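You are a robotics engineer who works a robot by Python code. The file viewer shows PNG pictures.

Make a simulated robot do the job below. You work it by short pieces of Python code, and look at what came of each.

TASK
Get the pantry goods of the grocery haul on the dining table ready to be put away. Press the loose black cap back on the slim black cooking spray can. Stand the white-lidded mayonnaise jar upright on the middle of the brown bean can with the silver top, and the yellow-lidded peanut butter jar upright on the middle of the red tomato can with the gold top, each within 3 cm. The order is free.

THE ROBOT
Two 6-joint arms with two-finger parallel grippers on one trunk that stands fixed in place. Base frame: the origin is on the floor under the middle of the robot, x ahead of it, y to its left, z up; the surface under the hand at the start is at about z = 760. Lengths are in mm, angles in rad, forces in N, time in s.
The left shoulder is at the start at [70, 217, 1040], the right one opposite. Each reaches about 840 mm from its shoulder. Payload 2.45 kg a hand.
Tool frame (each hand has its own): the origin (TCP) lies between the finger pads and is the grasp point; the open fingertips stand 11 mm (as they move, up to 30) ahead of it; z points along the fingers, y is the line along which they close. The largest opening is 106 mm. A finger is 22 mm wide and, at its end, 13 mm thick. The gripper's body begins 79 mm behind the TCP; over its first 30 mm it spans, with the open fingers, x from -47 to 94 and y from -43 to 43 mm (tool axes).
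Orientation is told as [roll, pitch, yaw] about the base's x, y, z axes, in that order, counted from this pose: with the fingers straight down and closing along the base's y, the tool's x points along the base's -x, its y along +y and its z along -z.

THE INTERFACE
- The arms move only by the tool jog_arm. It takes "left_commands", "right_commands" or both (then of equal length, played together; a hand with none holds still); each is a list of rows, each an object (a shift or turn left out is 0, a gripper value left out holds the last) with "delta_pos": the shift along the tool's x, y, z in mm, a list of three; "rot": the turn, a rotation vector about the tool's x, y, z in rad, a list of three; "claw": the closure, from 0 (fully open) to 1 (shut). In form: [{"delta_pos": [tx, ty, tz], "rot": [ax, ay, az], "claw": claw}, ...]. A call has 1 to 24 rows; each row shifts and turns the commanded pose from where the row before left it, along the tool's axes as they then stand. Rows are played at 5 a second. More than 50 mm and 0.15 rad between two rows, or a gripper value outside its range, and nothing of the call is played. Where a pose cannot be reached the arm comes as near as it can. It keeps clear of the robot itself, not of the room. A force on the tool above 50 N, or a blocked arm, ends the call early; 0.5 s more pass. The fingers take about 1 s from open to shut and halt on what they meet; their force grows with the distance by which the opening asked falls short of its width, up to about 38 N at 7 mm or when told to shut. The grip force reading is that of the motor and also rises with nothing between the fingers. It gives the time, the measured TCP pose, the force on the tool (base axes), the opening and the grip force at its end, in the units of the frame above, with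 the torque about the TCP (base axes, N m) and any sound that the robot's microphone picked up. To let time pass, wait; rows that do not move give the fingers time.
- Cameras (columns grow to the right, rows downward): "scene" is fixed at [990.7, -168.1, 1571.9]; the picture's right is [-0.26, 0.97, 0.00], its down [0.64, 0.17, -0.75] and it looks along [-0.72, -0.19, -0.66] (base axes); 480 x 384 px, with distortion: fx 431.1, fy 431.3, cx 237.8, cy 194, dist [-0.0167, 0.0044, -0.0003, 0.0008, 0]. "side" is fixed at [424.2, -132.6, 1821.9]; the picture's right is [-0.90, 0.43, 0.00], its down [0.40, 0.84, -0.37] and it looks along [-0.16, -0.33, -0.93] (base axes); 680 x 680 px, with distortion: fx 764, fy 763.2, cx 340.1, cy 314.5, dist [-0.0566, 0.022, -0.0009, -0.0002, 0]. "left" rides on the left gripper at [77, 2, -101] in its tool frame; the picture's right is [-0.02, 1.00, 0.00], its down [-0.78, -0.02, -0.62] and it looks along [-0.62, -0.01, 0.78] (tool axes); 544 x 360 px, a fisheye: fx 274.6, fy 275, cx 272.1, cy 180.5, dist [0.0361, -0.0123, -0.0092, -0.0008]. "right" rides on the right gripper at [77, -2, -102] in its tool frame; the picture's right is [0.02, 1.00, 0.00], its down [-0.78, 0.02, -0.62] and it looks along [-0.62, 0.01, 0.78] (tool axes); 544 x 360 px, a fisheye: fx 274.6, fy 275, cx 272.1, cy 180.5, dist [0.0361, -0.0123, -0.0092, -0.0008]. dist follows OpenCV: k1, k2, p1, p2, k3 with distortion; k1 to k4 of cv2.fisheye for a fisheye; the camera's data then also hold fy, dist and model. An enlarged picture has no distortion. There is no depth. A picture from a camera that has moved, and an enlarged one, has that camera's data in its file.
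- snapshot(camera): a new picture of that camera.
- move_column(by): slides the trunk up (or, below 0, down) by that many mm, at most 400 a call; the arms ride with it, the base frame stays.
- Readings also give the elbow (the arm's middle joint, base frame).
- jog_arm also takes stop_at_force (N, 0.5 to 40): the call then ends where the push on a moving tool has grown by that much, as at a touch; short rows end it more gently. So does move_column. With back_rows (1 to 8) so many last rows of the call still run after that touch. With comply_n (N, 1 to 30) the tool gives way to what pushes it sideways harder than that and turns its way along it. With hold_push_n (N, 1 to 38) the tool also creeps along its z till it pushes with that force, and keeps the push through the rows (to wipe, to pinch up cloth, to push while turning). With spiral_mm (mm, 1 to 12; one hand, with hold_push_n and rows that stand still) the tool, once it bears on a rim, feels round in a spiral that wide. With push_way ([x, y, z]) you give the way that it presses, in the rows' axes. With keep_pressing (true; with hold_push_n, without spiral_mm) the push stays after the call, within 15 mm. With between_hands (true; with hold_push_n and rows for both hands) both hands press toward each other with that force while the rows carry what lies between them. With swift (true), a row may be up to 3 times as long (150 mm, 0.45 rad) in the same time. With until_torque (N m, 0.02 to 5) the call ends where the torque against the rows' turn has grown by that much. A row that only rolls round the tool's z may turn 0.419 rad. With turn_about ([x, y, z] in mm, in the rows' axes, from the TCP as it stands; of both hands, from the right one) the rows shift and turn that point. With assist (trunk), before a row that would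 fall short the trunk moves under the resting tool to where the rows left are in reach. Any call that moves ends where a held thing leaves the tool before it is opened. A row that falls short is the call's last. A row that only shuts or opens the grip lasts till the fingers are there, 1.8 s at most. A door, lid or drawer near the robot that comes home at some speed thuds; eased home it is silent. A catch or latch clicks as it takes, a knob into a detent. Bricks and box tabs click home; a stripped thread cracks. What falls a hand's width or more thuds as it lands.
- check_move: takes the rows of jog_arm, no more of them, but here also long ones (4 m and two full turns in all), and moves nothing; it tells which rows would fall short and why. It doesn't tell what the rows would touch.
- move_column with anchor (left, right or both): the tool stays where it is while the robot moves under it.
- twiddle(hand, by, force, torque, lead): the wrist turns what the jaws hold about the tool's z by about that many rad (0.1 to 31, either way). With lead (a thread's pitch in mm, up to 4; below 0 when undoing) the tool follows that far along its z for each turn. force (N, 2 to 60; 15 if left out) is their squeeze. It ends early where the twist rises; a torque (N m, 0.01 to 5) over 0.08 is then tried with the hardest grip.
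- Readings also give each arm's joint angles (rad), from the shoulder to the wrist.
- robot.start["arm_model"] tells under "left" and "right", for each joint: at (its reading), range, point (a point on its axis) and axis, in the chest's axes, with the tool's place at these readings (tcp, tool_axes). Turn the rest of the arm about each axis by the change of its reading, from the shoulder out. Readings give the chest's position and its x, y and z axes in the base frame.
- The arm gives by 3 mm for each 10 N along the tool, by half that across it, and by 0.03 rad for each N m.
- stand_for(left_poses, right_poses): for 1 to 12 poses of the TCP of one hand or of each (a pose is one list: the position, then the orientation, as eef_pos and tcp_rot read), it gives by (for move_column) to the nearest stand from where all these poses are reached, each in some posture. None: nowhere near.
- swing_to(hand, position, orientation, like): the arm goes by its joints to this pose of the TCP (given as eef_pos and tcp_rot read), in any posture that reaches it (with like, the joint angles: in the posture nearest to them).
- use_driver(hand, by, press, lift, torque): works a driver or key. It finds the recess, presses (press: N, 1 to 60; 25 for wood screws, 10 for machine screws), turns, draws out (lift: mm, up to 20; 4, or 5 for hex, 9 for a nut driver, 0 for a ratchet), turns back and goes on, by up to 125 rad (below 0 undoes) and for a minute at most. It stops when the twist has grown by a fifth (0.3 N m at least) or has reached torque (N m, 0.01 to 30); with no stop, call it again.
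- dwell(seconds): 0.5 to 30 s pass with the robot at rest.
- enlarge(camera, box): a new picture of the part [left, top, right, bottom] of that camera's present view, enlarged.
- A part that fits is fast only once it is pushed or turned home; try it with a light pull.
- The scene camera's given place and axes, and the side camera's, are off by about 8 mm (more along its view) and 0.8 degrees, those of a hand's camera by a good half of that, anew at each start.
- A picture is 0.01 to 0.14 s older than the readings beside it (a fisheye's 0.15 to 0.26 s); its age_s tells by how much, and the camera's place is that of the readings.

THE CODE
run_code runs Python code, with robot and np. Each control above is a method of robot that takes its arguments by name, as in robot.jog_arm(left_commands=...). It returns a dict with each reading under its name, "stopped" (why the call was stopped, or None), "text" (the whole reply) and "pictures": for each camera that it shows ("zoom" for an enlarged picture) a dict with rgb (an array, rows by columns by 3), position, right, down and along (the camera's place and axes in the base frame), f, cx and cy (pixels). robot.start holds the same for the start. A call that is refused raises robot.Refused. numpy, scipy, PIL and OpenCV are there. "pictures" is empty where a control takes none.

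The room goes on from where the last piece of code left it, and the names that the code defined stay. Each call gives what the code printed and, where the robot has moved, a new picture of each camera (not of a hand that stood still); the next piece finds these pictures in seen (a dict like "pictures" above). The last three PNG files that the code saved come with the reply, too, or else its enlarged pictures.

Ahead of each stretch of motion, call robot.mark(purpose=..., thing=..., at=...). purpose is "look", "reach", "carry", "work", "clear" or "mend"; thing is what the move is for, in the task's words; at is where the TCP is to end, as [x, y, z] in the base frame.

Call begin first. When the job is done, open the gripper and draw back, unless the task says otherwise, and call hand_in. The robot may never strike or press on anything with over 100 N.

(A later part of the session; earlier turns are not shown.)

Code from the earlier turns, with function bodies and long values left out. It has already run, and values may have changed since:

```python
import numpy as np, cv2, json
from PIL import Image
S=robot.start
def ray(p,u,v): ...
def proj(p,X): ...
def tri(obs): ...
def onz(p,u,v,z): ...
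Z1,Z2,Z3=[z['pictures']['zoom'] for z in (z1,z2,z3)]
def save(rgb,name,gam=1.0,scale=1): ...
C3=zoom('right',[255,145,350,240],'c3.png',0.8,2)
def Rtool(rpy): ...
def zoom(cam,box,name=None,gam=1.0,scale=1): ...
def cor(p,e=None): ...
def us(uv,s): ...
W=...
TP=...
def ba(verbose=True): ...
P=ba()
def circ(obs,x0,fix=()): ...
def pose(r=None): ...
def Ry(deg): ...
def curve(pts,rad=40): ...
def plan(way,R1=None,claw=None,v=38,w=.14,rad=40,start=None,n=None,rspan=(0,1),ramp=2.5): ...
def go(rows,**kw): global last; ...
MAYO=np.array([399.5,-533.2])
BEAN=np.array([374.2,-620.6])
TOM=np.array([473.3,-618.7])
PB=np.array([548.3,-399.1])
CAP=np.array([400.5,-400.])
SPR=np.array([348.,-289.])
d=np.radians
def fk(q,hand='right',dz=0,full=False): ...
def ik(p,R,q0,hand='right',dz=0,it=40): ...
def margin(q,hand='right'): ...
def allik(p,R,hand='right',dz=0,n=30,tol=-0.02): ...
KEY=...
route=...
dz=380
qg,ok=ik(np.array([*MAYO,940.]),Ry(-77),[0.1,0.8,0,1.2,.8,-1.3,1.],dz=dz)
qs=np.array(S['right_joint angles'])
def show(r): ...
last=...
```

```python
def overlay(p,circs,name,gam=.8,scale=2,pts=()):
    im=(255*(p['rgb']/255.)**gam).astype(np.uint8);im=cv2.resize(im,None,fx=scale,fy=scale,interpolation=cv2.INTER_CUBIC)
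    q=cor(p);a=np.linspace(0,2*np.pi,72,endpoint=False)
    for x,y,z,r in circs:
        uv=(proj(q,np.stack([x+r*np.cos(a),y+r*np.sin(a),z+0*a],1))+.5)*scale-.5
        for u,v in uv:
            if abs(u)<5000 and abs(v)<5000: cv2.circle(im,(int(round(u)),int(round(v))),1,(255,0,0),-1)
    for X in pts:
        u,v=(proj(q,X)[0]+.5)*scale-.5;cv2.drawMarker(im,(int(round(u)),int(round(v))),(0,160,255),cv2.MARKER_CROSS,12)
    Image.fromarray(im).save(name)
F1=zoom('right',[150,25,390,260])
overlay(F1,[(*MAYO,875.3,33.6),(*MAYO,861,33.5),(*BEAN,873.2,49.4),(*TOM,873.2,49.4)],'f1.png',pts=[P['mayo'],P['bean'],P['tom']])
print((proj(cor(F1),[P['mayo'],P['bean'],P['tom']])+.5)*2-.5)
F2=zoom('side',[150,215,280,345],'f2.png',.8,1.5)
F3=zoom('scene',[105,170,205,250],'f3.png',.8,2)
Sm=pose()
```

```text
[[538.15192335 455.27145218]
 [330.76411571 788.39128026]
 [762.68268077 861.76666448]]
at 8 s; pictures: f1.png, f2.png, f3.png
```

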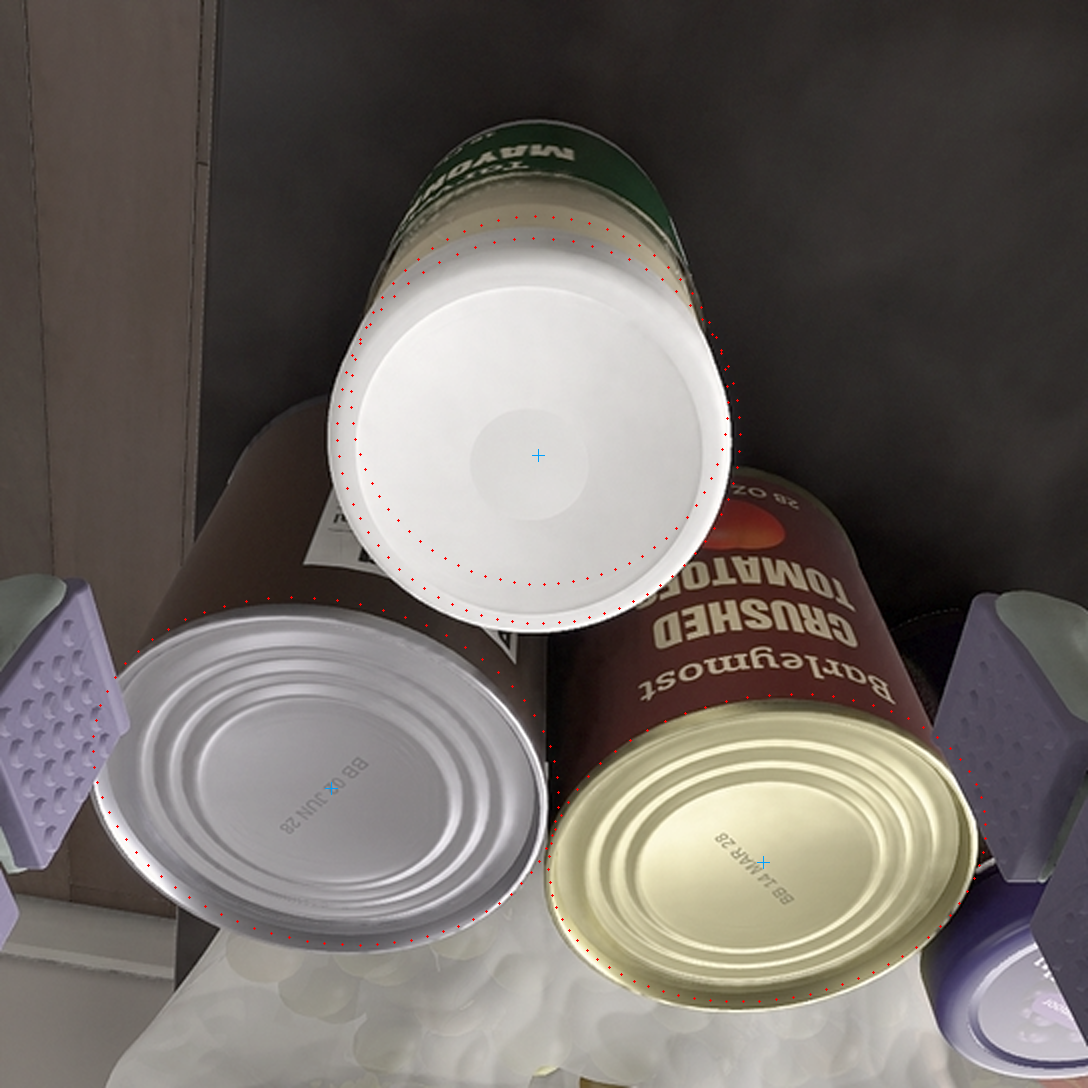

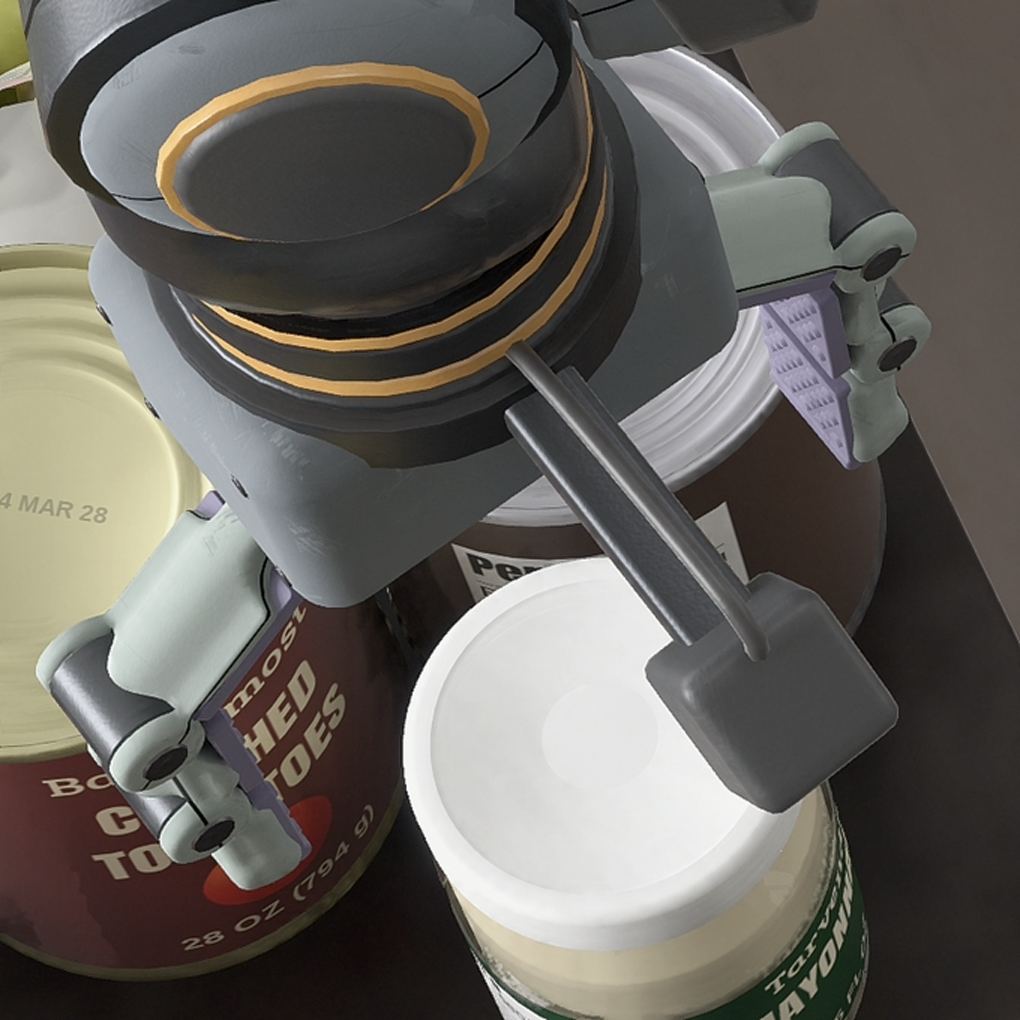

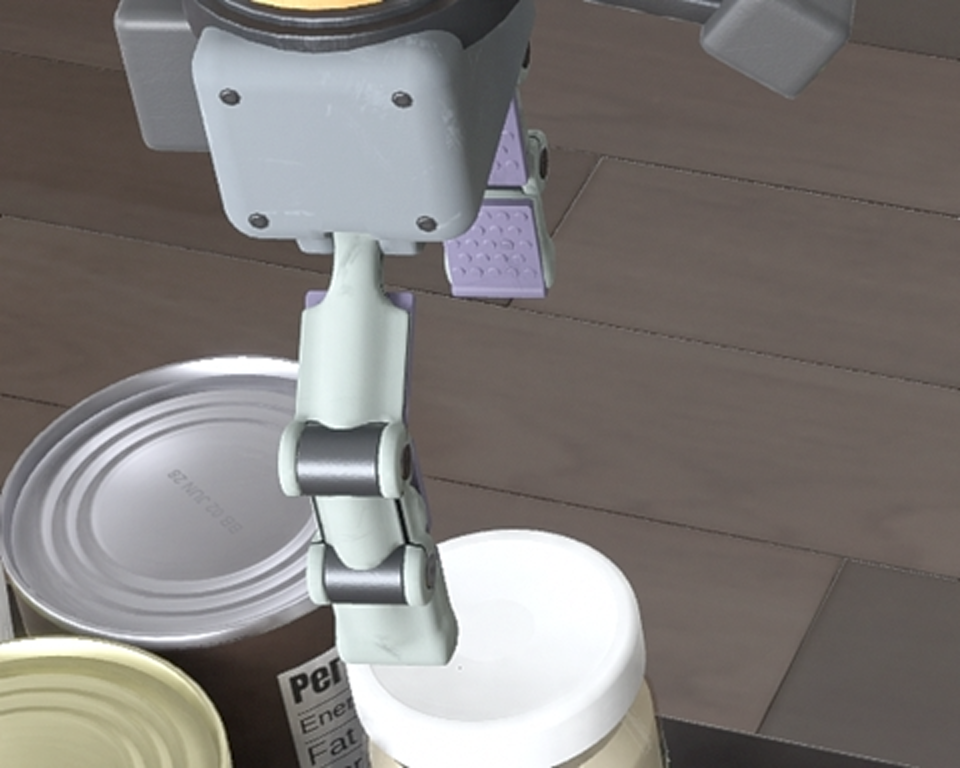

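```python
W['mayo'].append((F1,(529.5,465.5),2));W['bean'].append((F1,(324,796),2));W['tom'].append((F1,(754,869),2));W['beanlab2'].append((F1,(304,565),2));W['beanlab'].append((F1,(516,664),2))
TP+=[(F2,(881,264),1.5,Sm,0,1,-1),(F2,(897,354),1.5,Sm,1,1,-1),(F2,(164,766),1.5,Sm,0,1,1),(F2,(215,836),1.5,Sm,1,1,1),
(F3,(544,162),2,Sm,1,1,-1),(F3,(407,463),2,Sm,0,1,1),(F3,(431,574),2,Sm,1,1,1),(F3,(452,296),2,Sm,2,-1,-1),(F3,(545,297),2,Sm,2,1,-1)]
Pold=P;P=ba()
```

```text
side [ 0.9  4.9 -4.4] [-0.11  0.11  0.08]
scene [ 0.6 -2.1  3.4] [ 0.45 -1.08  0.43]
right [3.8 0.7 5.1] [ 0.29 -0.3   0.17]
left [-0.2 -1.8 -7.1] [ 0.3  -0.26  0.14]
G [ 12.   66.6 -51.7  12.2  65.7 -19.6  11.   53.4  11. ]
noz [ 347.4 -289.9  941.9] [0.5 0.4 1.2]
disc [ 347.2 -289.8  927.9] [0.5 0.5 1.2]
cap [ 399.1 -401.6  806.1] [0.6 0.5 1.6]
bean [ 372.2 -622.6  871.3] [0.3 0.7 1.4]
tom [ 471.8 -621.2  870.9] [0.4 0.7 1.4]
mayo [ 398.  -534.9  875.9] [0.2 0.5 1.5]
pb1 [ 560.3 -410.   899.4] [0.5 0.6 1.4]
pb2 [ 540.  -390.   899.4] [0.5 0.5 1.4]
beanlab [ 407.2 -589.1  855.2] [0.3 0.8 1.6]
beanlab2 [ 360.1 -575.5  855.6] [0.3 0.7 1.7]
pbbar [ 570.4 -362.2  802.3] [0.7 0.7 1.9]
rms 0.4768074206570534 [('scene', np.float64(-2.1)), ('left', np.float64(-2.0))]
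at 8 s; pictures: none, as the robot has not moved
```

```python
MAYO=np.array([398.,-534.9]);BEAN=np.array([372.3,-622.4]);TOM=np.array([471.7,-621.]);PB=np.array([547.2,-400.8]);CAP=np.array([399.1,-401.6]);SPR=np.array([347.3,-289.9])
robot.mark(purpose='reach',thing='white-lidded mayonnaise jar',at=[*map(float,MAYO),866])
rows=plan([[*MAYO,866]],Ry(-77),claw=.1,v=26,ramp=2)
go(rows+[{'claw':.55}])
print(last['right_opening'])
```

```text
clock: 10.5
right_eef_pos: [398.7, -533.6, 868.4]
right_tcp_rot: [0.003, 0.005, -1.343]
right_contact_force: [1.3, 0.7, 1.9]
right_wrist_torque: [-0.02, -0.08, 0.0]
right_opening: 68.5
right_finger_force: 36.5
right_joint angles: [0.093, 0.707, 0.0, 1.033, 0.752, -1.253, 0.986]
right_elbow: [119.9, -410.9, 1206.8]
right joints allow a turn about the tool's z of: [1.92, -3.84]
chest position: [4.8, -3.1, 1430.0]
68.5
at 11 s; pictures: scene, right, side
```

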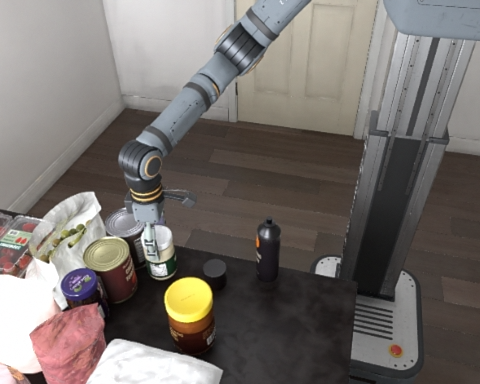

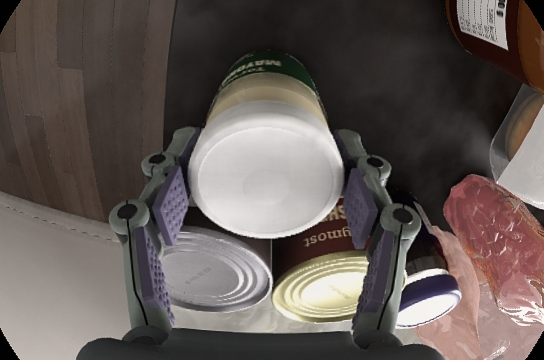

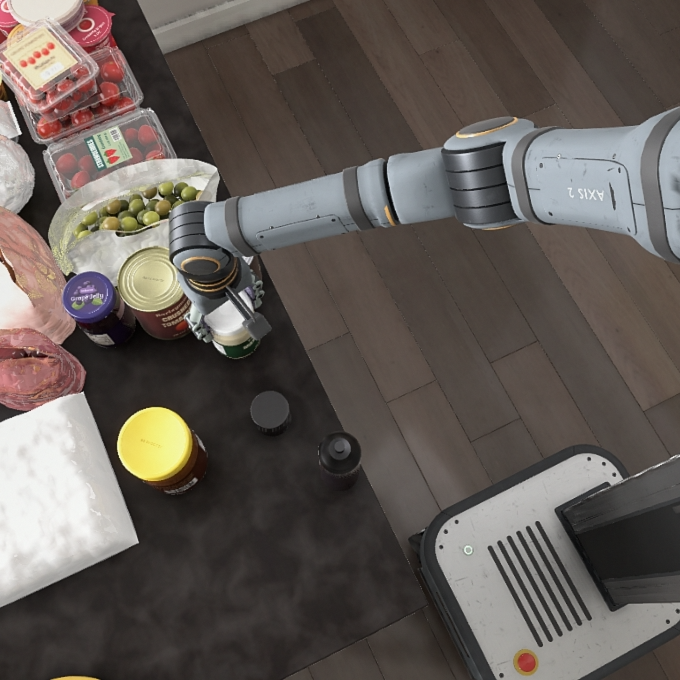

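```python
zg=last['right_eef_pos'][2]
robot.mark(purpose='carry',thing='white-lidded mayonnaise jar',at=[*map(float,BEAN),979])
rows=plan([[399,-529,1022],[*BEAN,1022],[*BEAN,991]],Ry(-77),v=28,rad=26)
print(plan.P.round())
go(rows)
```

```text
[[ 399. -533.  874.]
 [ 399. -533.  890.]
 [ 399. -532.  917.]
 [ 399. -531.  945.]
 [ 399. -530.  972.]
 [ 399. -530.  999.]
 [ 395. -543. 1020.]
 [ 387. -569. 1022.]
 [ 380. -596. 1022.]
 [ 373. -619. 1012.]
 [ 372. -622.  996.]
 [ 372. -622.  991.]]
clock: 13.6
right_eef_pos: [371.8, -622.8, 989.1]
right_tcp_rot: [0.0, -0.005, -1.346]
right_contact_force: [0.6, 0.0, -4.3]
right_wrist_torque: [0.0, -0.01, -0.01]
right_opening: 67.6
right_finger_force: 38.2
right_joint angles: [-0.099, 1.129, 0.0, 1.19, 1.185, -1.312, 0.995]
right_elbow: [89.5, -487.7, 1301.0]
right joints allow a turn about the tool's z of: [1.92, -3.84]
chest position: [4.8, -3.8, 1430.0]
at 14 s; pictures: scene, right, side
```

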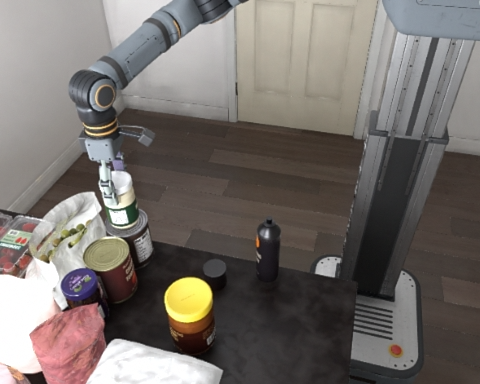

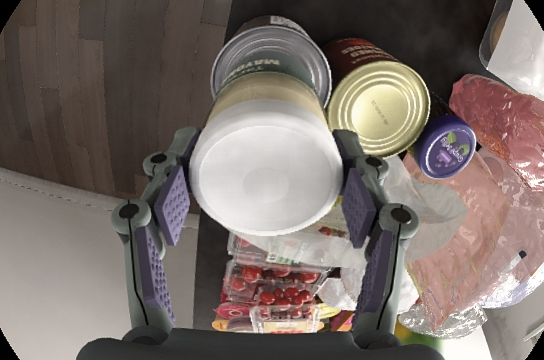

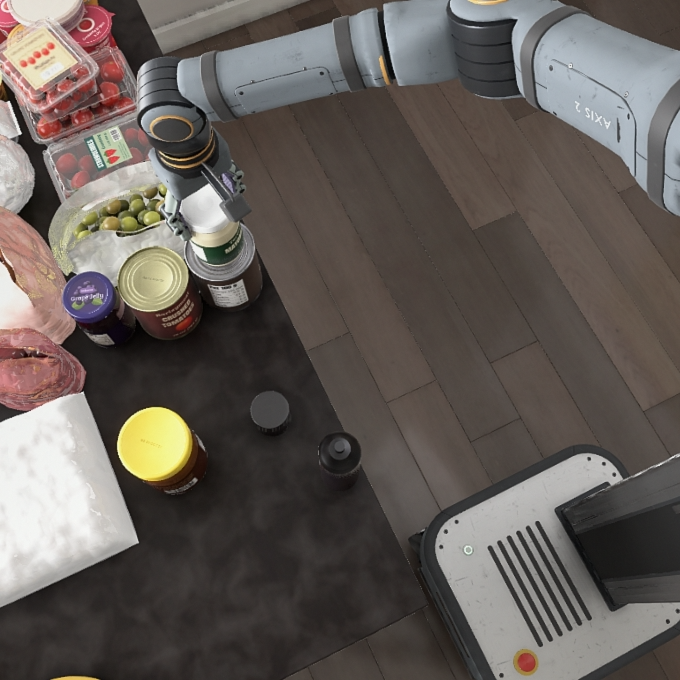

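```python
G1=zoom('right',[200,5,490,200]);
go([{'delta_pos':[0,0,s]} for s in (3,3,2,2,2,2,2)],stop_at_force=4)
G2=zoom('scene',[70,150,190,270],'g2.png',.8,2)
```

```text
clock: 14.7
right_eef_pos: [372.5, -623.9, 986.8]
right_tcp_rot: [-0.001, -0.002, -1.346]
right_contact_force: [0.5, 0.6, -4.2]
right_wrist_torque: [0.01, 0.0, -0.02]
right_opening: 67.6
right_finger_force: 37.7
right_joint angles: [-0.087, 1.117, 0.0, 1.18, 1.173, -1.316, 0.986]
right_elbow: [87.1, -482.7, 1296.6]
right joints allow a turn about the tool's z of: [1.92, -3.84]
chest position: [5.3, -4.3, 1429.9]
stopped in row 3 (right hand): the force on the tool changed by as much as was asked; the commanded pose now lies on the row's line, as far along as the tool got
at 15 s; pictures: scene, right, side, g2.png
```

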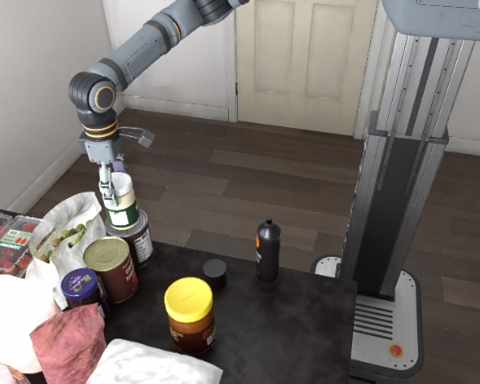

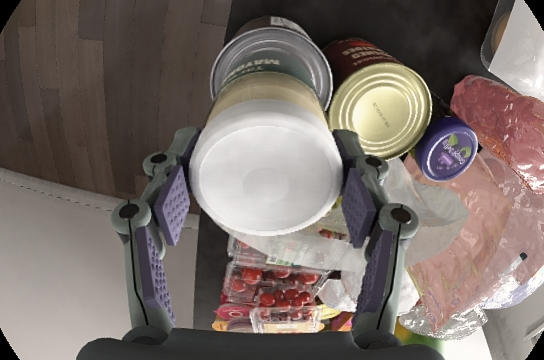

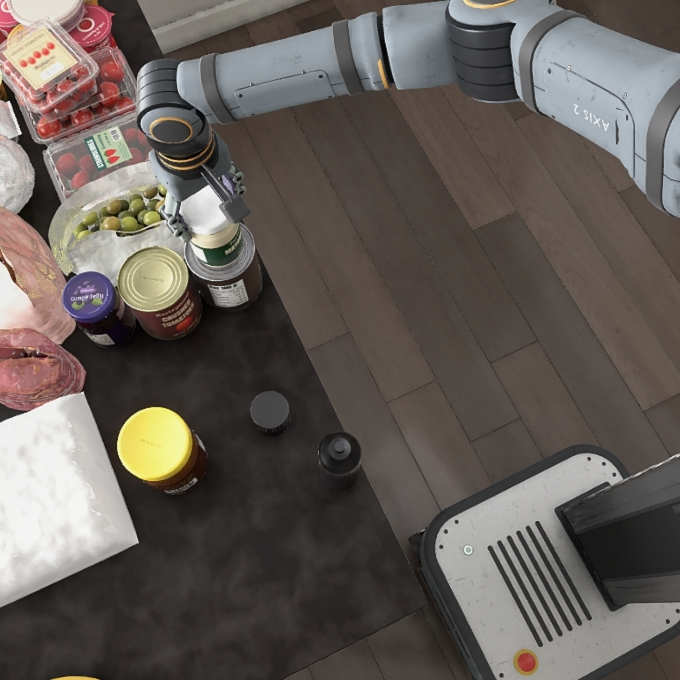

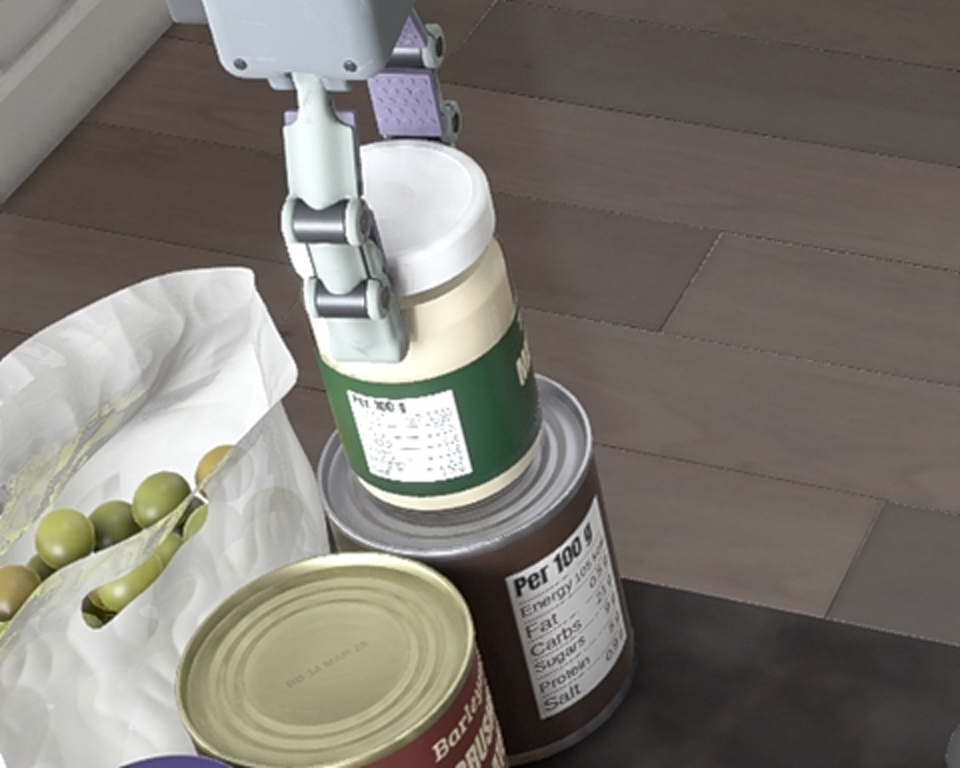

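```python
go([{'delta_pos':[0,0,2]},{'delta_pos':[0,0,2]},{},{}])
```

```text
clock: 15.6
right_eef_pos: [371.1, -623.2, 986.8]
right_tcp_rot: [0.001, -0.004, -1.346]
right_contact_force: [-0.7, -0.6, 3.4]
right_mean force: [0.05, -1.13, 3.03]
right_wrist_torque: [0.14, -0.06, 0.05]
right_opening: 67.6
right_finger_force: 38.0
right_joint angles: [-0.077, 1.108, 0.0, 1.168, 1.166, -1.318, 0.977]
right_elbow: [89.1, -486.3, 1298.7]
right joints allow a turn about the tool's z of: [1.92, -3.84]
chest position: [2.1, -2.9, 1430.2]
at 16 s; pictures: scene, side
```

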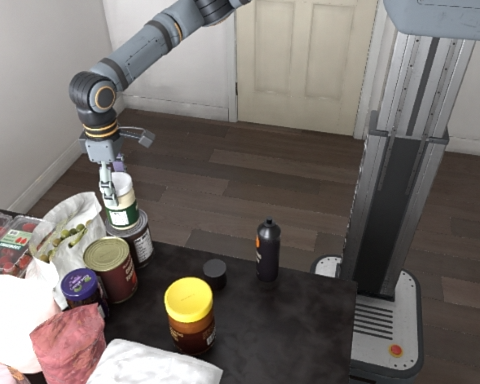

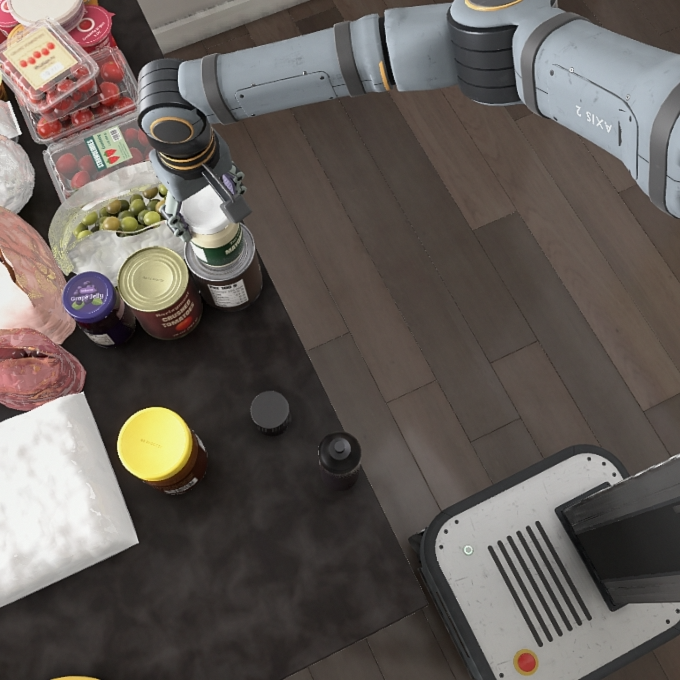

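```python
robot.mark(purpose='clear',thing='white-lidded mayonnaise jar',at=[*map(float,BEAN),987])
go([{'claw':0}])
robot.mark(purpose='reach',thing='yellow-lidded peanut butter jar',at=[*map(float,PB),890])
if last['right_opening']>100:
    rows=plan([[371.5,-623.2,1042],[460,-510,1036],[*PB,1005],[*PB,950]],Ry(-35),claw=0,v=42,rad=[26,50,40],rspan=(.15,.9))
    print(plan.P.round())
    c=robot.check_move(right_commands=rows)['text'];print(c)
    if 'short' not in c or 'no row' in c.lower(): go(rows)
```

```text
clock: 17.2
right_eef_pos: [371.6, -622.9, 987.0]
right_tcp_rot: [-0.002, -0.004, -1.346]
right_contact_force: [-0.4, -0.1, -0.6]
right_mean force: [-0.36, 0.02, -0.93]
right_wrist_torque: [0.0, -0.02, 0.0]
right_opening: 105.9
right_finger_force: 0.1
right_joint angles: [-0.077, 1.11, 0.0, 1.173, 1.164, -1.321, 0.981]
right_elbow: [89.1, -486.3, 1298.7]
right joints allow a turn about the tool's z of: [1.92, -3.84]
chest position: [5.8, -4.0, 1429.1]
[[ 372. -623.  995.]
 [ 372. -623. 1018.]
 [ 387. -603. 1041.]
 [ 411. -572. 1039.]
 [ 435. -542. 1038.]
 [ 459. -511. 1034.]
 [ 483. -481. 1028.]
 [ 507. -451. 1019.]
 [ 531. -421. 1010.]
 [ 546. -402.  981.]
 [ 547. -401.  958.]
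 [ 547. -401.  950.]]
every row is in reach
clock: 20.3
right_eef_pos: [548.5, -400.5, 946.2]
right_tcp_rot: [0.0, -0.002, -0.61]
right_contact_force: [-0.2, 0.6, -0.8]
right_wrist_torque: [0.02, 0.01, -0.01]
right_opening: 105.9
right_finger_force: 0.0
right_joint angles: [0.506, 0.377, 0.0, 1.007, 0.325, -1.539, 0.414]
right_elbow: [230.3, -330.4, 1200.2]
right joints allow a turn about the tool's z of: [2.443, -3.316]
chest position: [5.5, -2.5, 1430.3]
at 20 s; pictures: scene, right, side
```

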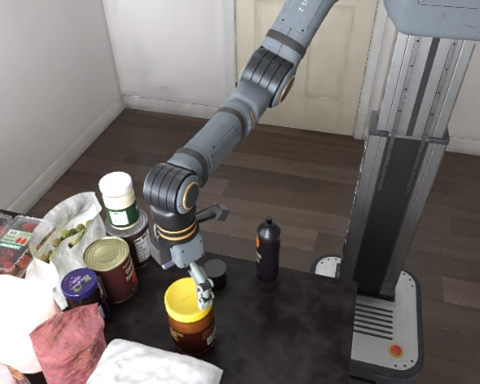

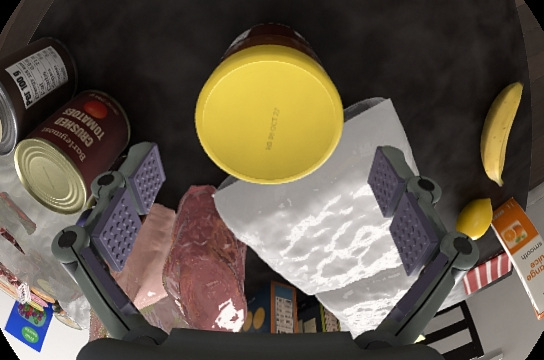

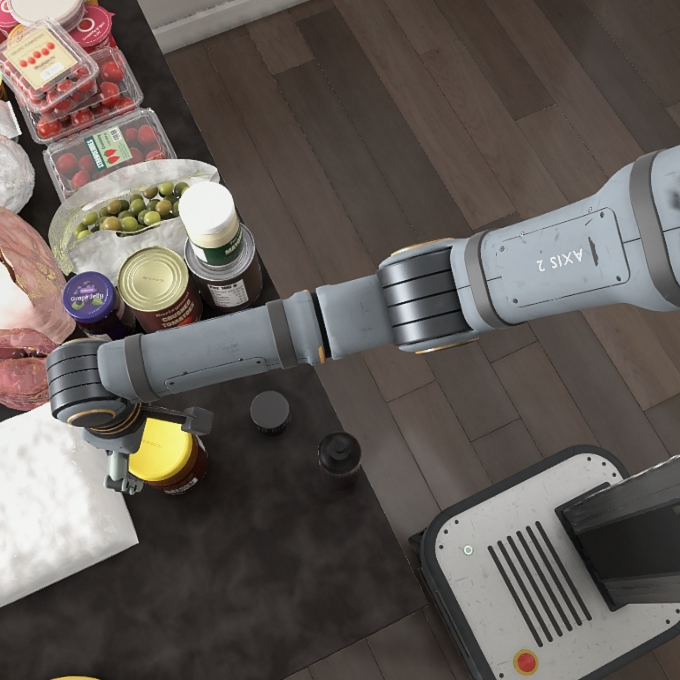

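```python
H1=zoom('right',[180,15,360,195])
overlay(H1,[(*PB,899.3,39.1),(*PB,898,44.5),(*PB,880.5,44.8),(*PB,760,45.4)],'h1.png',pts=[P['pb1'],P['pb2']])
print((proj(cor(H1),[P['pb1'],P['pb2']])+.5)*2-.5)
print('pack corner',tri([(cor(Z1),85,381),(cor(Z2),125,305)]),tri([(cor(Z1),188,664),(cor(Z2),332,364),(cor(C3),*us((914,738),2))]))
H2=zoom('side',[165,170,305,310],'h2.png',.8,1.2)
```

```text
[[534.03760442 832.64528835]
 [579.48984985 607.95079032]]
pack corner (array([ 622.7, -533.7,  811. ]), [0.7, 0.7]) (array([ 624. , -313.4,  802.6]), [0.7, 0.4, 0.4])
at 20 s; pictures: h1.png, h2.png
```

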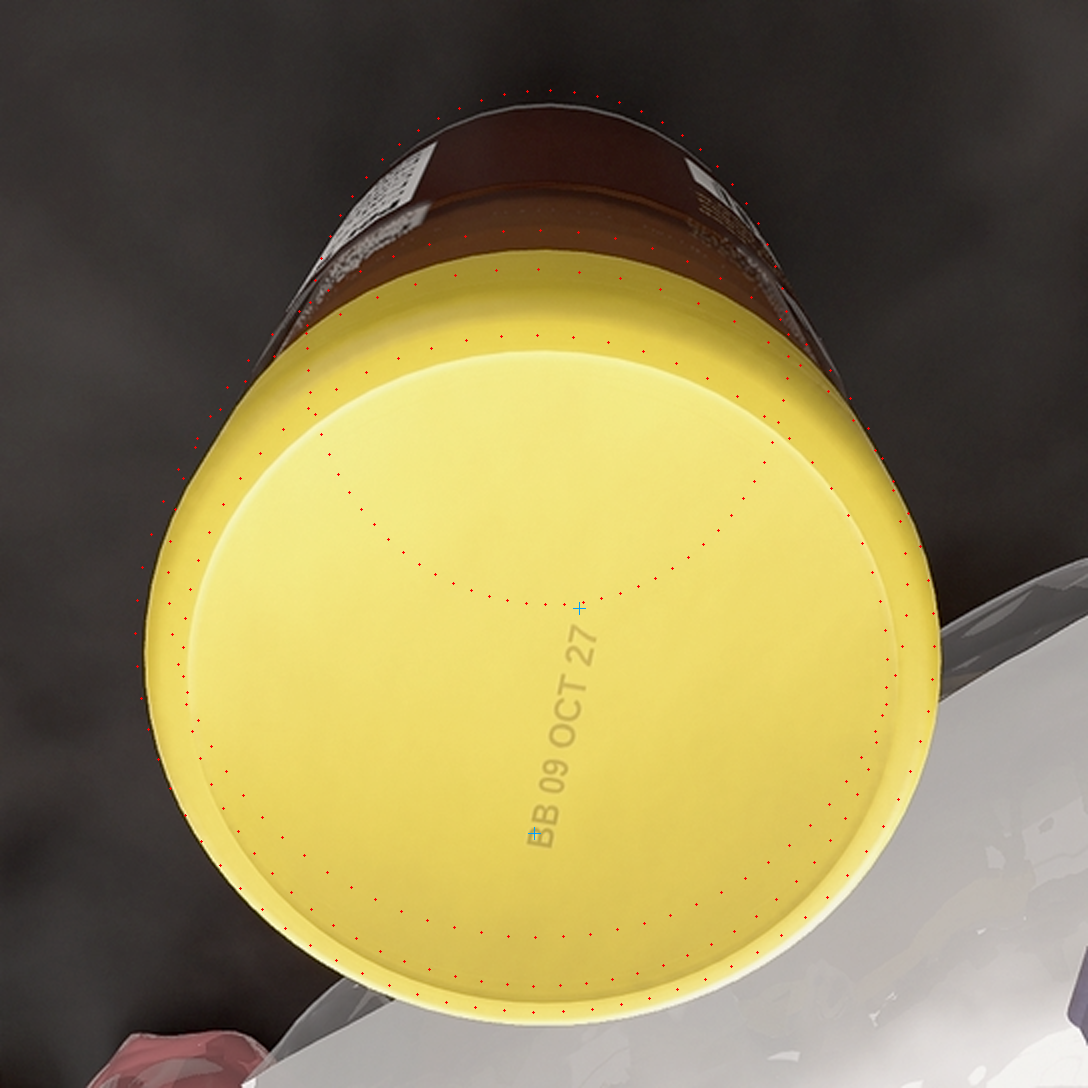

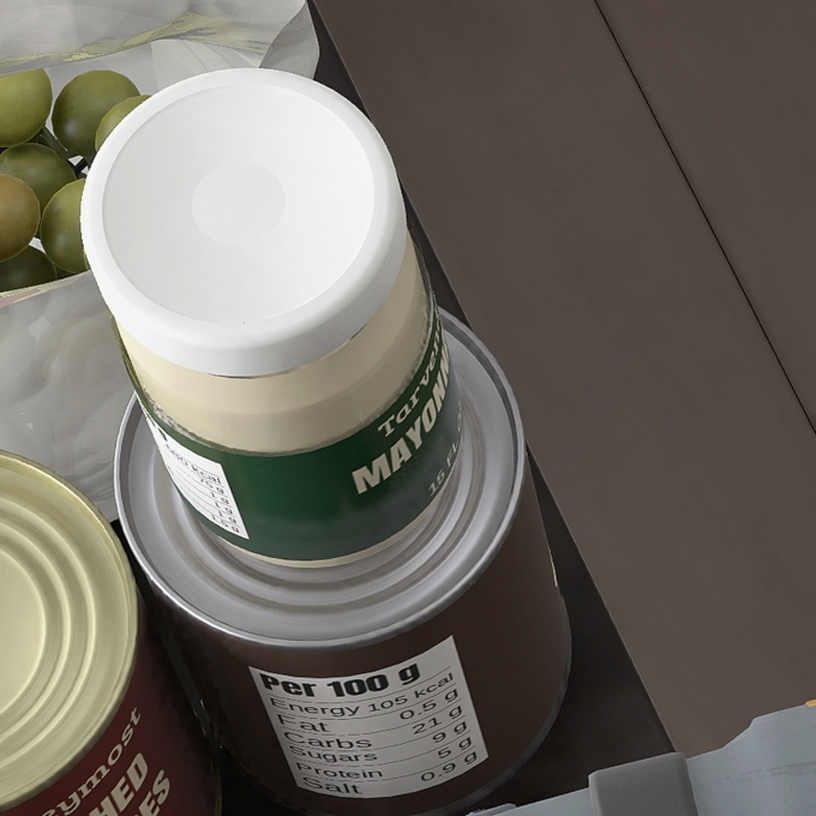

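```python
W['pb1'].append((H1,(539,847),2));W['pb2'].append((H1,(585,626),2))
PB=np.array([548.7,-401.2])
rows=plan([[*PB,877]],Ry(-35),claw=0,v=26,ramp=2)
go(rows+[{'claw':.35}])
```

```text
clock: 22.4
right_eef_pos: [550.3, -401.0, 876.1]
right_tcp_rot: [0.003, 0.001, -0.608]
right_contact_force: [1.7, 1.9, 2.5]
right_wrist_torque: [0.08, -0.02, -0.02]
right_opening: 90.3
right_finger_force: 37.6
right_joint angles: [0.621, 0.325, 0.0, 0.618, 0.279, -1.271, 0.333]
right_elbow: [257.6, -312.1, 1218.2]
right joints allow a turn about the tool's z of: [2.618, -3.316]
chest position: [4.6, -0.5, 1430.9]
at 22 s; pictures: scene, right, side
```

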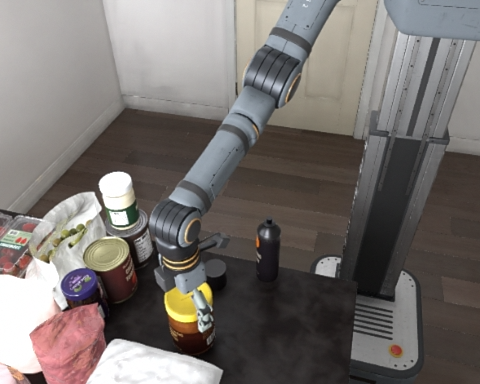

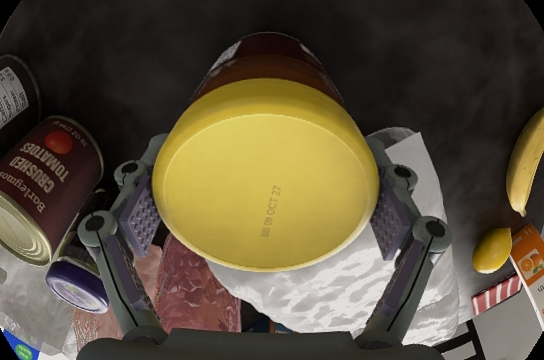

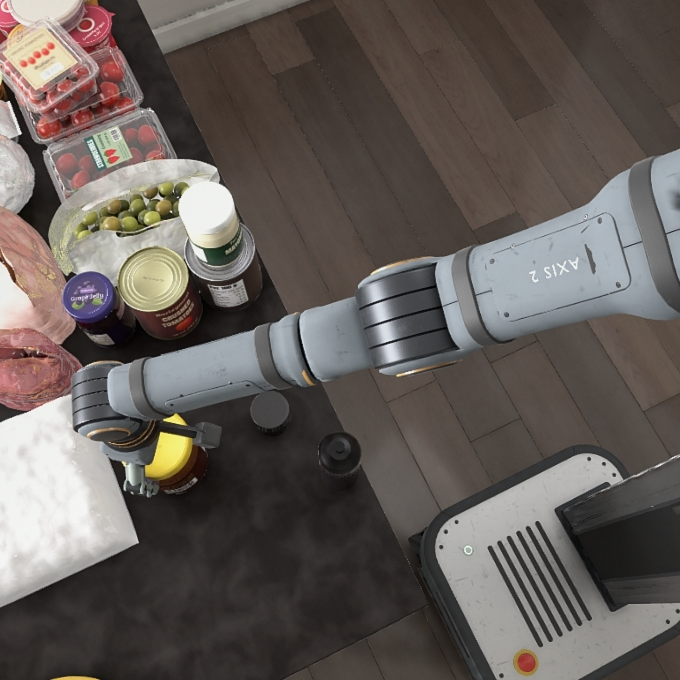

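```python
robot.mark(purpose='carry',thing='yellow-lidded peanut butter jar',at=[*map(float,TOM),994])
rows=plan([[548,-402,965],[508,-498,1038],[*TOM,1036],[*TOM,1008]],Ry(-20),v=30,rad=[60,45,26],rspan=(.15,.85),start=(np.array([*PB,876.5]),Ry(-35)),ramp=3)
print(plan.P.round())
c=robot.check_move(right_commands=rows)['text'];print(c)
if 'every row' in c: go(rows)
I1=zoom('scene',[40,170,180,310],'i1.png',.8,2)
I2=zoom('side',[70,180,230,340],'i2.png',.8,1.4)
```

```text
[[ 549. -401.  881.]
 [ 549. -401.  896.]
 [ 548. -402.  920.]
 [ 545. -409.  949.]
 [ 540. -422.  974.]
 [ 532. -441.  994.]
 [ 523. -463. 1011.]
 [ 513. -487. 1026.]
 [ 504. -513. 1035.]
 [ 495. -541. 1037.]
 [ 487. -569. 1037.]
 [ 479. -597. 1036.]
 [ 473. -617. 1027.]
 [ 472. -621. 1013.]
 [ 472. -621. 1008.]]
every row is in reach
clock: 26.8
right_eef_pos: [469.2, -620.9, 1008.0]
right_tcp_rot: [0.001, 0.0, -0.355]
right_contact_force: [0.2, 0.4, -8.7]
right_wrist_torque: [0.04, -0.01, -0.03]
right_opening: 90.3
right_finger_force: 37.8
right_joint angles: [0.55, 0.813, 0.0, 0.764, 0.67, -1.506, -0.199]
right_elbow: [203.4, -433.3, 1270.6]
right joints allow a turn about the tool's z of: [3.142, -2.793]
chest position: [6.4, -4.6, 1429.6]
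at 27 s; pictures: scene, right, side, i1.png, i2.png
```

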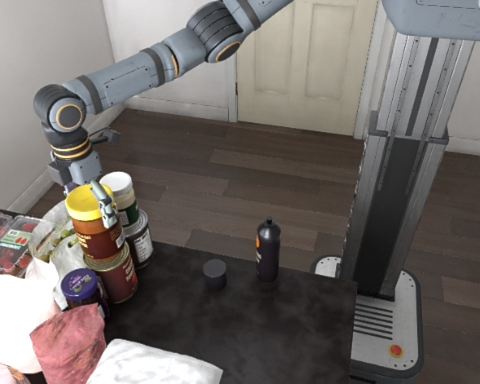

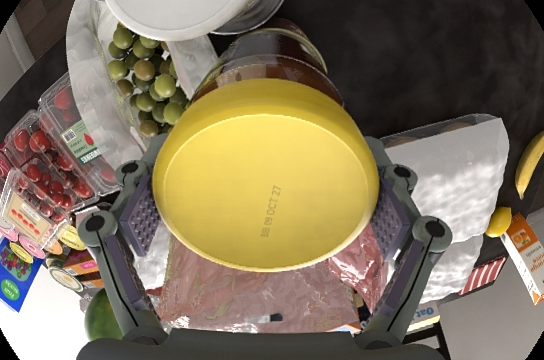

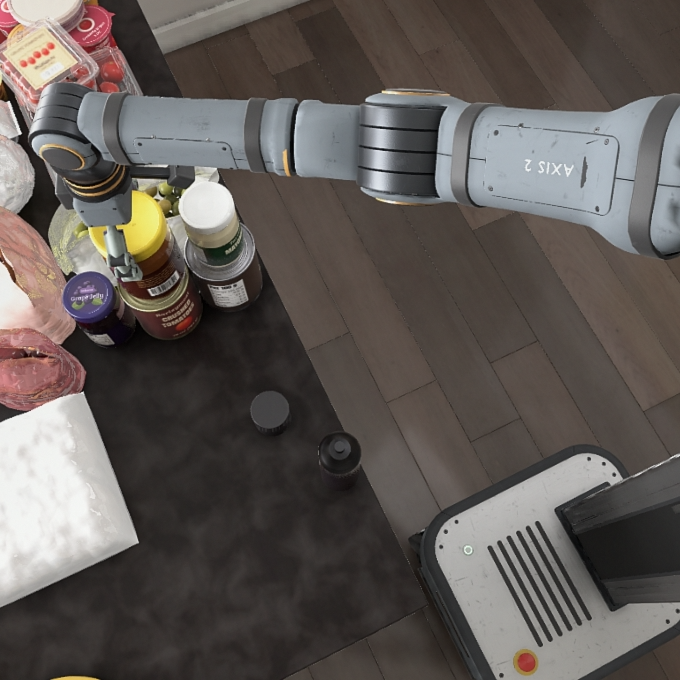

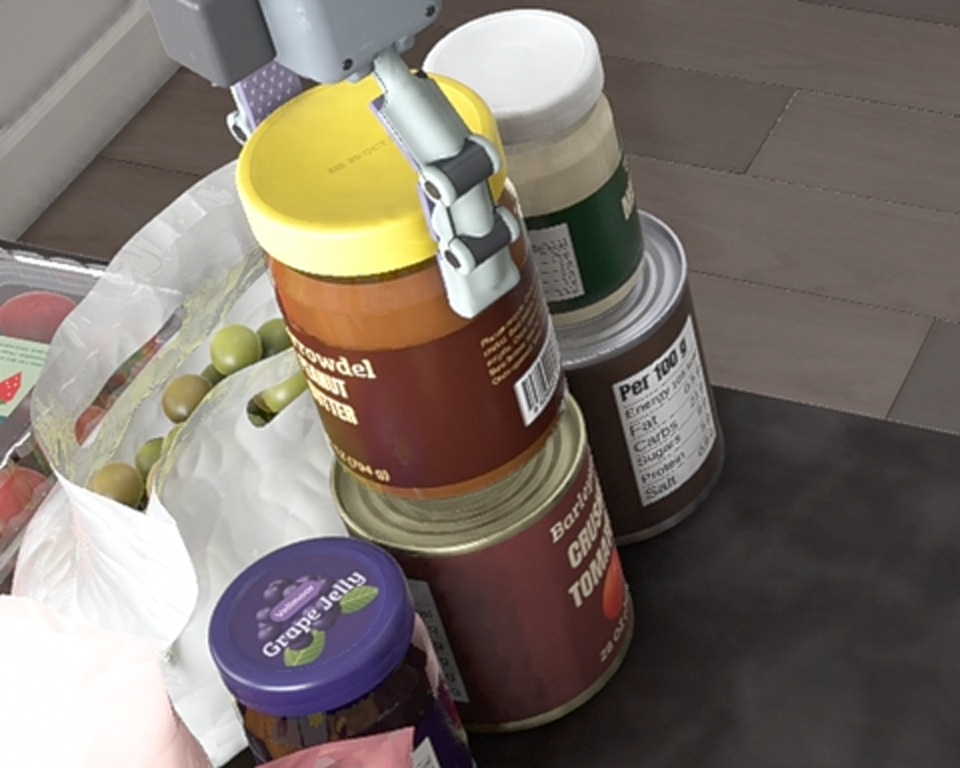

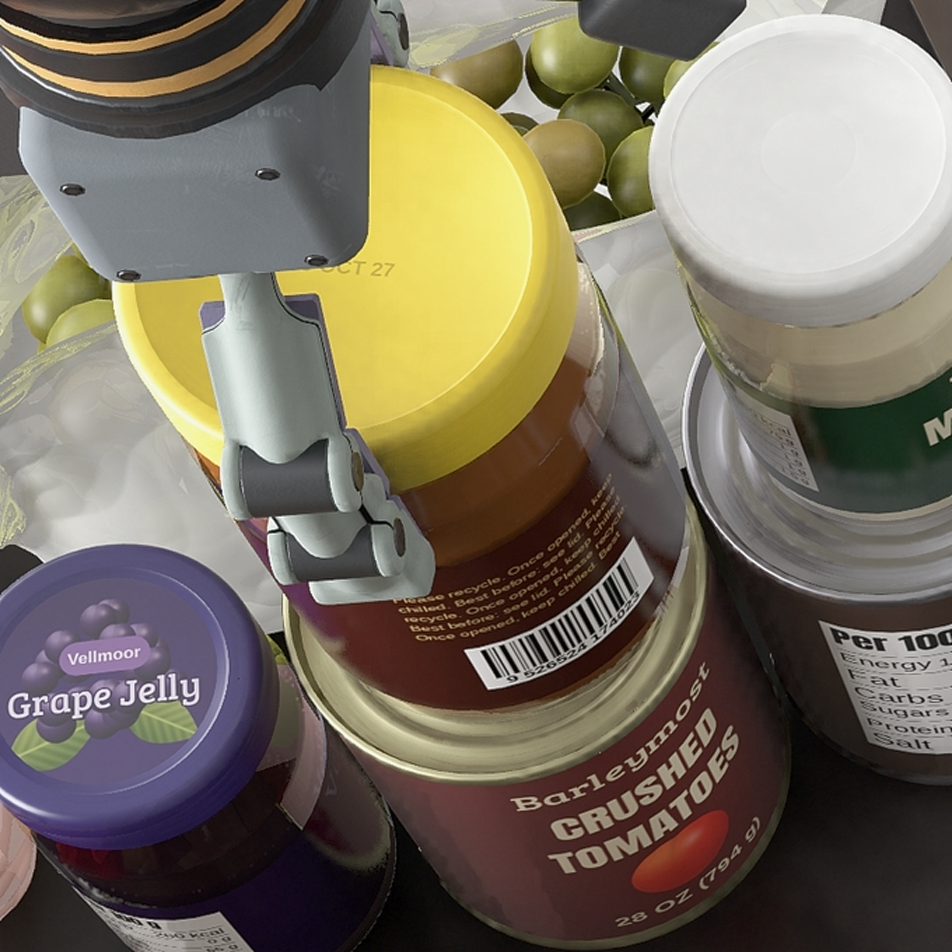

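```python
_,R=pose()
steps=[(1.2,0,-5),(1,0,-5),(0,0,-3),(0,0,-2),(0,0,-1.5),(0,0,-1.5)]
go([{'delta_pos':(R.T@np.array(s,float)).tolist()} for s in steps]+[{},{}],stop_at_force=16)
I3=zoom('scene',[40,170,180,310],'i3.png',.8,2)
```

```text
clock: 28.6
right_eef_pos: [471.6, -621.7, 993.7]
right_tcp_rot: [0.003, 0.0, -0.355]
right_contact_force: [1.3, -2.2, 2.5]
right_mean force: [0.6, -1.95, 1.0]
right_wrist_torque: [0.11, -0.01, 0.03]
right_opening: 90.3
right_finger_force: 37.8
right_joint angles: [0.602, 0.784, 0.0, 0.665, 0.628, -1.457, -0.241]
right_elbow: [215.8, -428.1, 1272.7]
right joints allow a turn about the tool's z of: [3.142, -2.618]
chest position: [5.8, -2.7, 1430.1]
at 29 s; pictures: scene, right, side, i3.png
```

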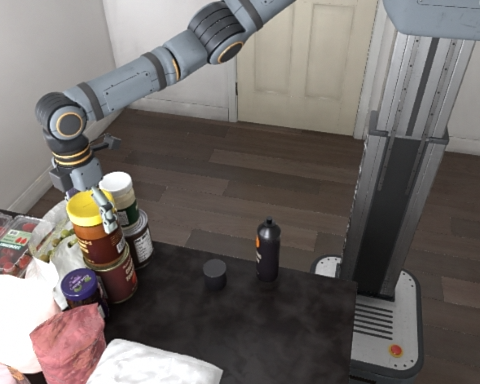

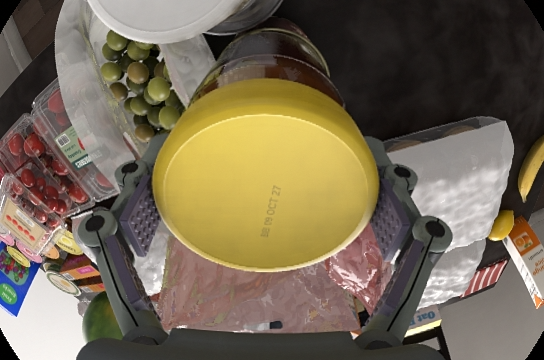

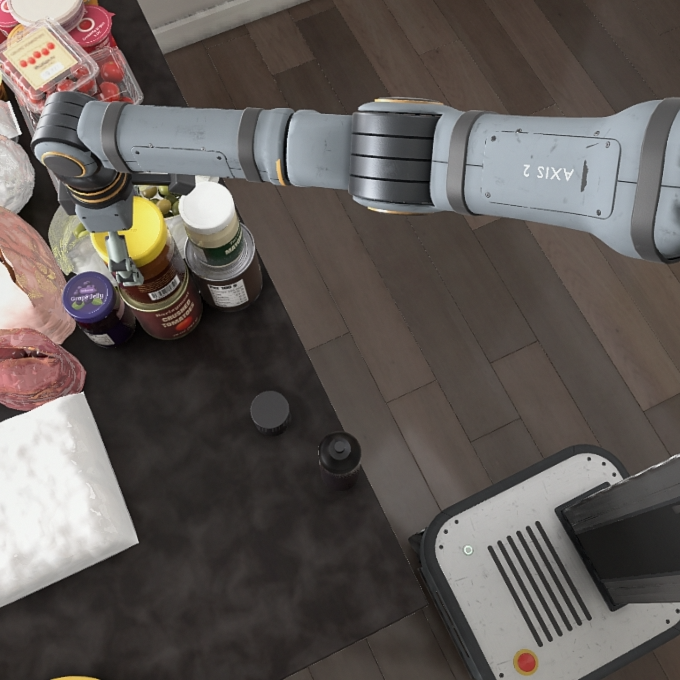

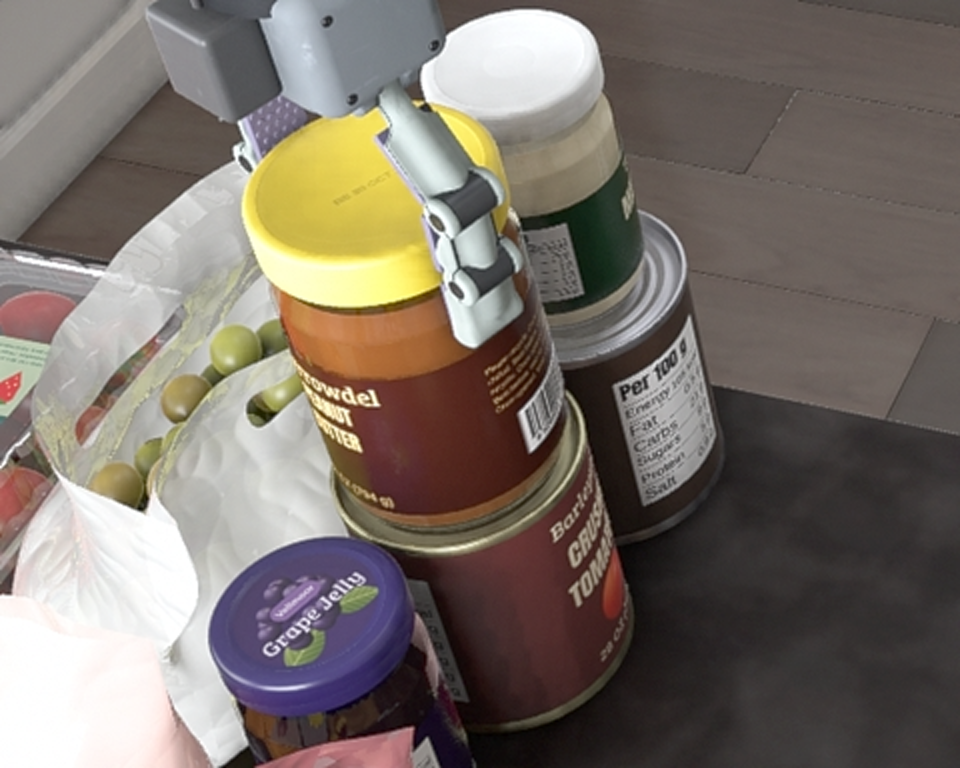

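```python
robot.mark(purpose='clear',thing='yellow-lidded peanut butter jar',at=[*map(float,TOM),994])
go([{'claw':0}])
robot.mark(purpose='reach',thing='loose black cap',at=[*map(float,CAP),805])
if last['right_opening']>103:
    p,_=pose()
    rows=plan([[p[0],p[1],1068],[440,-480,1062],[*CAP,1020],[*CAP,960]],Ry(0),claw=0,v=40,rad=[26,45,35],rspan=(.2,.9))
    for r,q in zip(rows,plan.P):
        if q[1]>-470: r['claw']=.25
    print(plan.P.round())
    c=robot.check_move(right_commands=rows)['text'];print(c)
    if 'every row' in c: go(rows)
```

```text
clock: 30.4
right_eef_pos: [471.9, -620.3, 993.5]
right_tcp_rot: [0.003, 0.002, -0.355]
right_contact_force: [0.3, 1.3, 0.3]
right_mean force: [0.15, -0.56, -1.87]
right_wrist_torque: [-0.01, 0.01, -0.04]
right_opening: 105.8
right_finger_force: 0.0
right_joint angles: [0.6, 0.784, 0.0, 0.672, 0.628, -1.463, -0.236]
right_elbow: [212.7, -428.4, 1275.8]
right joints allow a turn about the tool's z of: [3.142, -2.618]
chest position: [6.2, -2.8, 1430.0]
[[ 472. -620. 1001.]
 [ 472. -620. 1023.]
 [ 471. -615. 1059.]
 [ 463. -581. 1066.]
 [ 455. -545. 1065.]
 [ 446. -509. 1063.]
 [ 435. -474. 1055.]
 [ 421. -443. 1042.]
 [ 406. -414. 1023.]
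 [ 399. -402.  990.]
 [ 399. -402.  967.]
 [ 399. -402.  960.]]
every row is in reach
clock: 34.2
right_eef_pos: [399.5, -403.4, 954.2]
right_tcp_rot: [-0.001, 0.001, 0.007]
right_contact_force: [0.7, -0.6, -0.4]
right_wrist_torque: [0.0, -0.03, 0.01]
right_opening: 79.7
right_finger_force: 0.1
right_joint angles: [-0.117, 0.709, 0.0, 1.703, 0.702, -1.553, 0.08]
right_elbow: [76.1, -410.2, 1204.2]
right joints allow a turn about the tool's z of: [2.793, -2.967]
chest position: [3.5, -2.7, 1429.2]
at 34 s; pictures: scene, right, side
```

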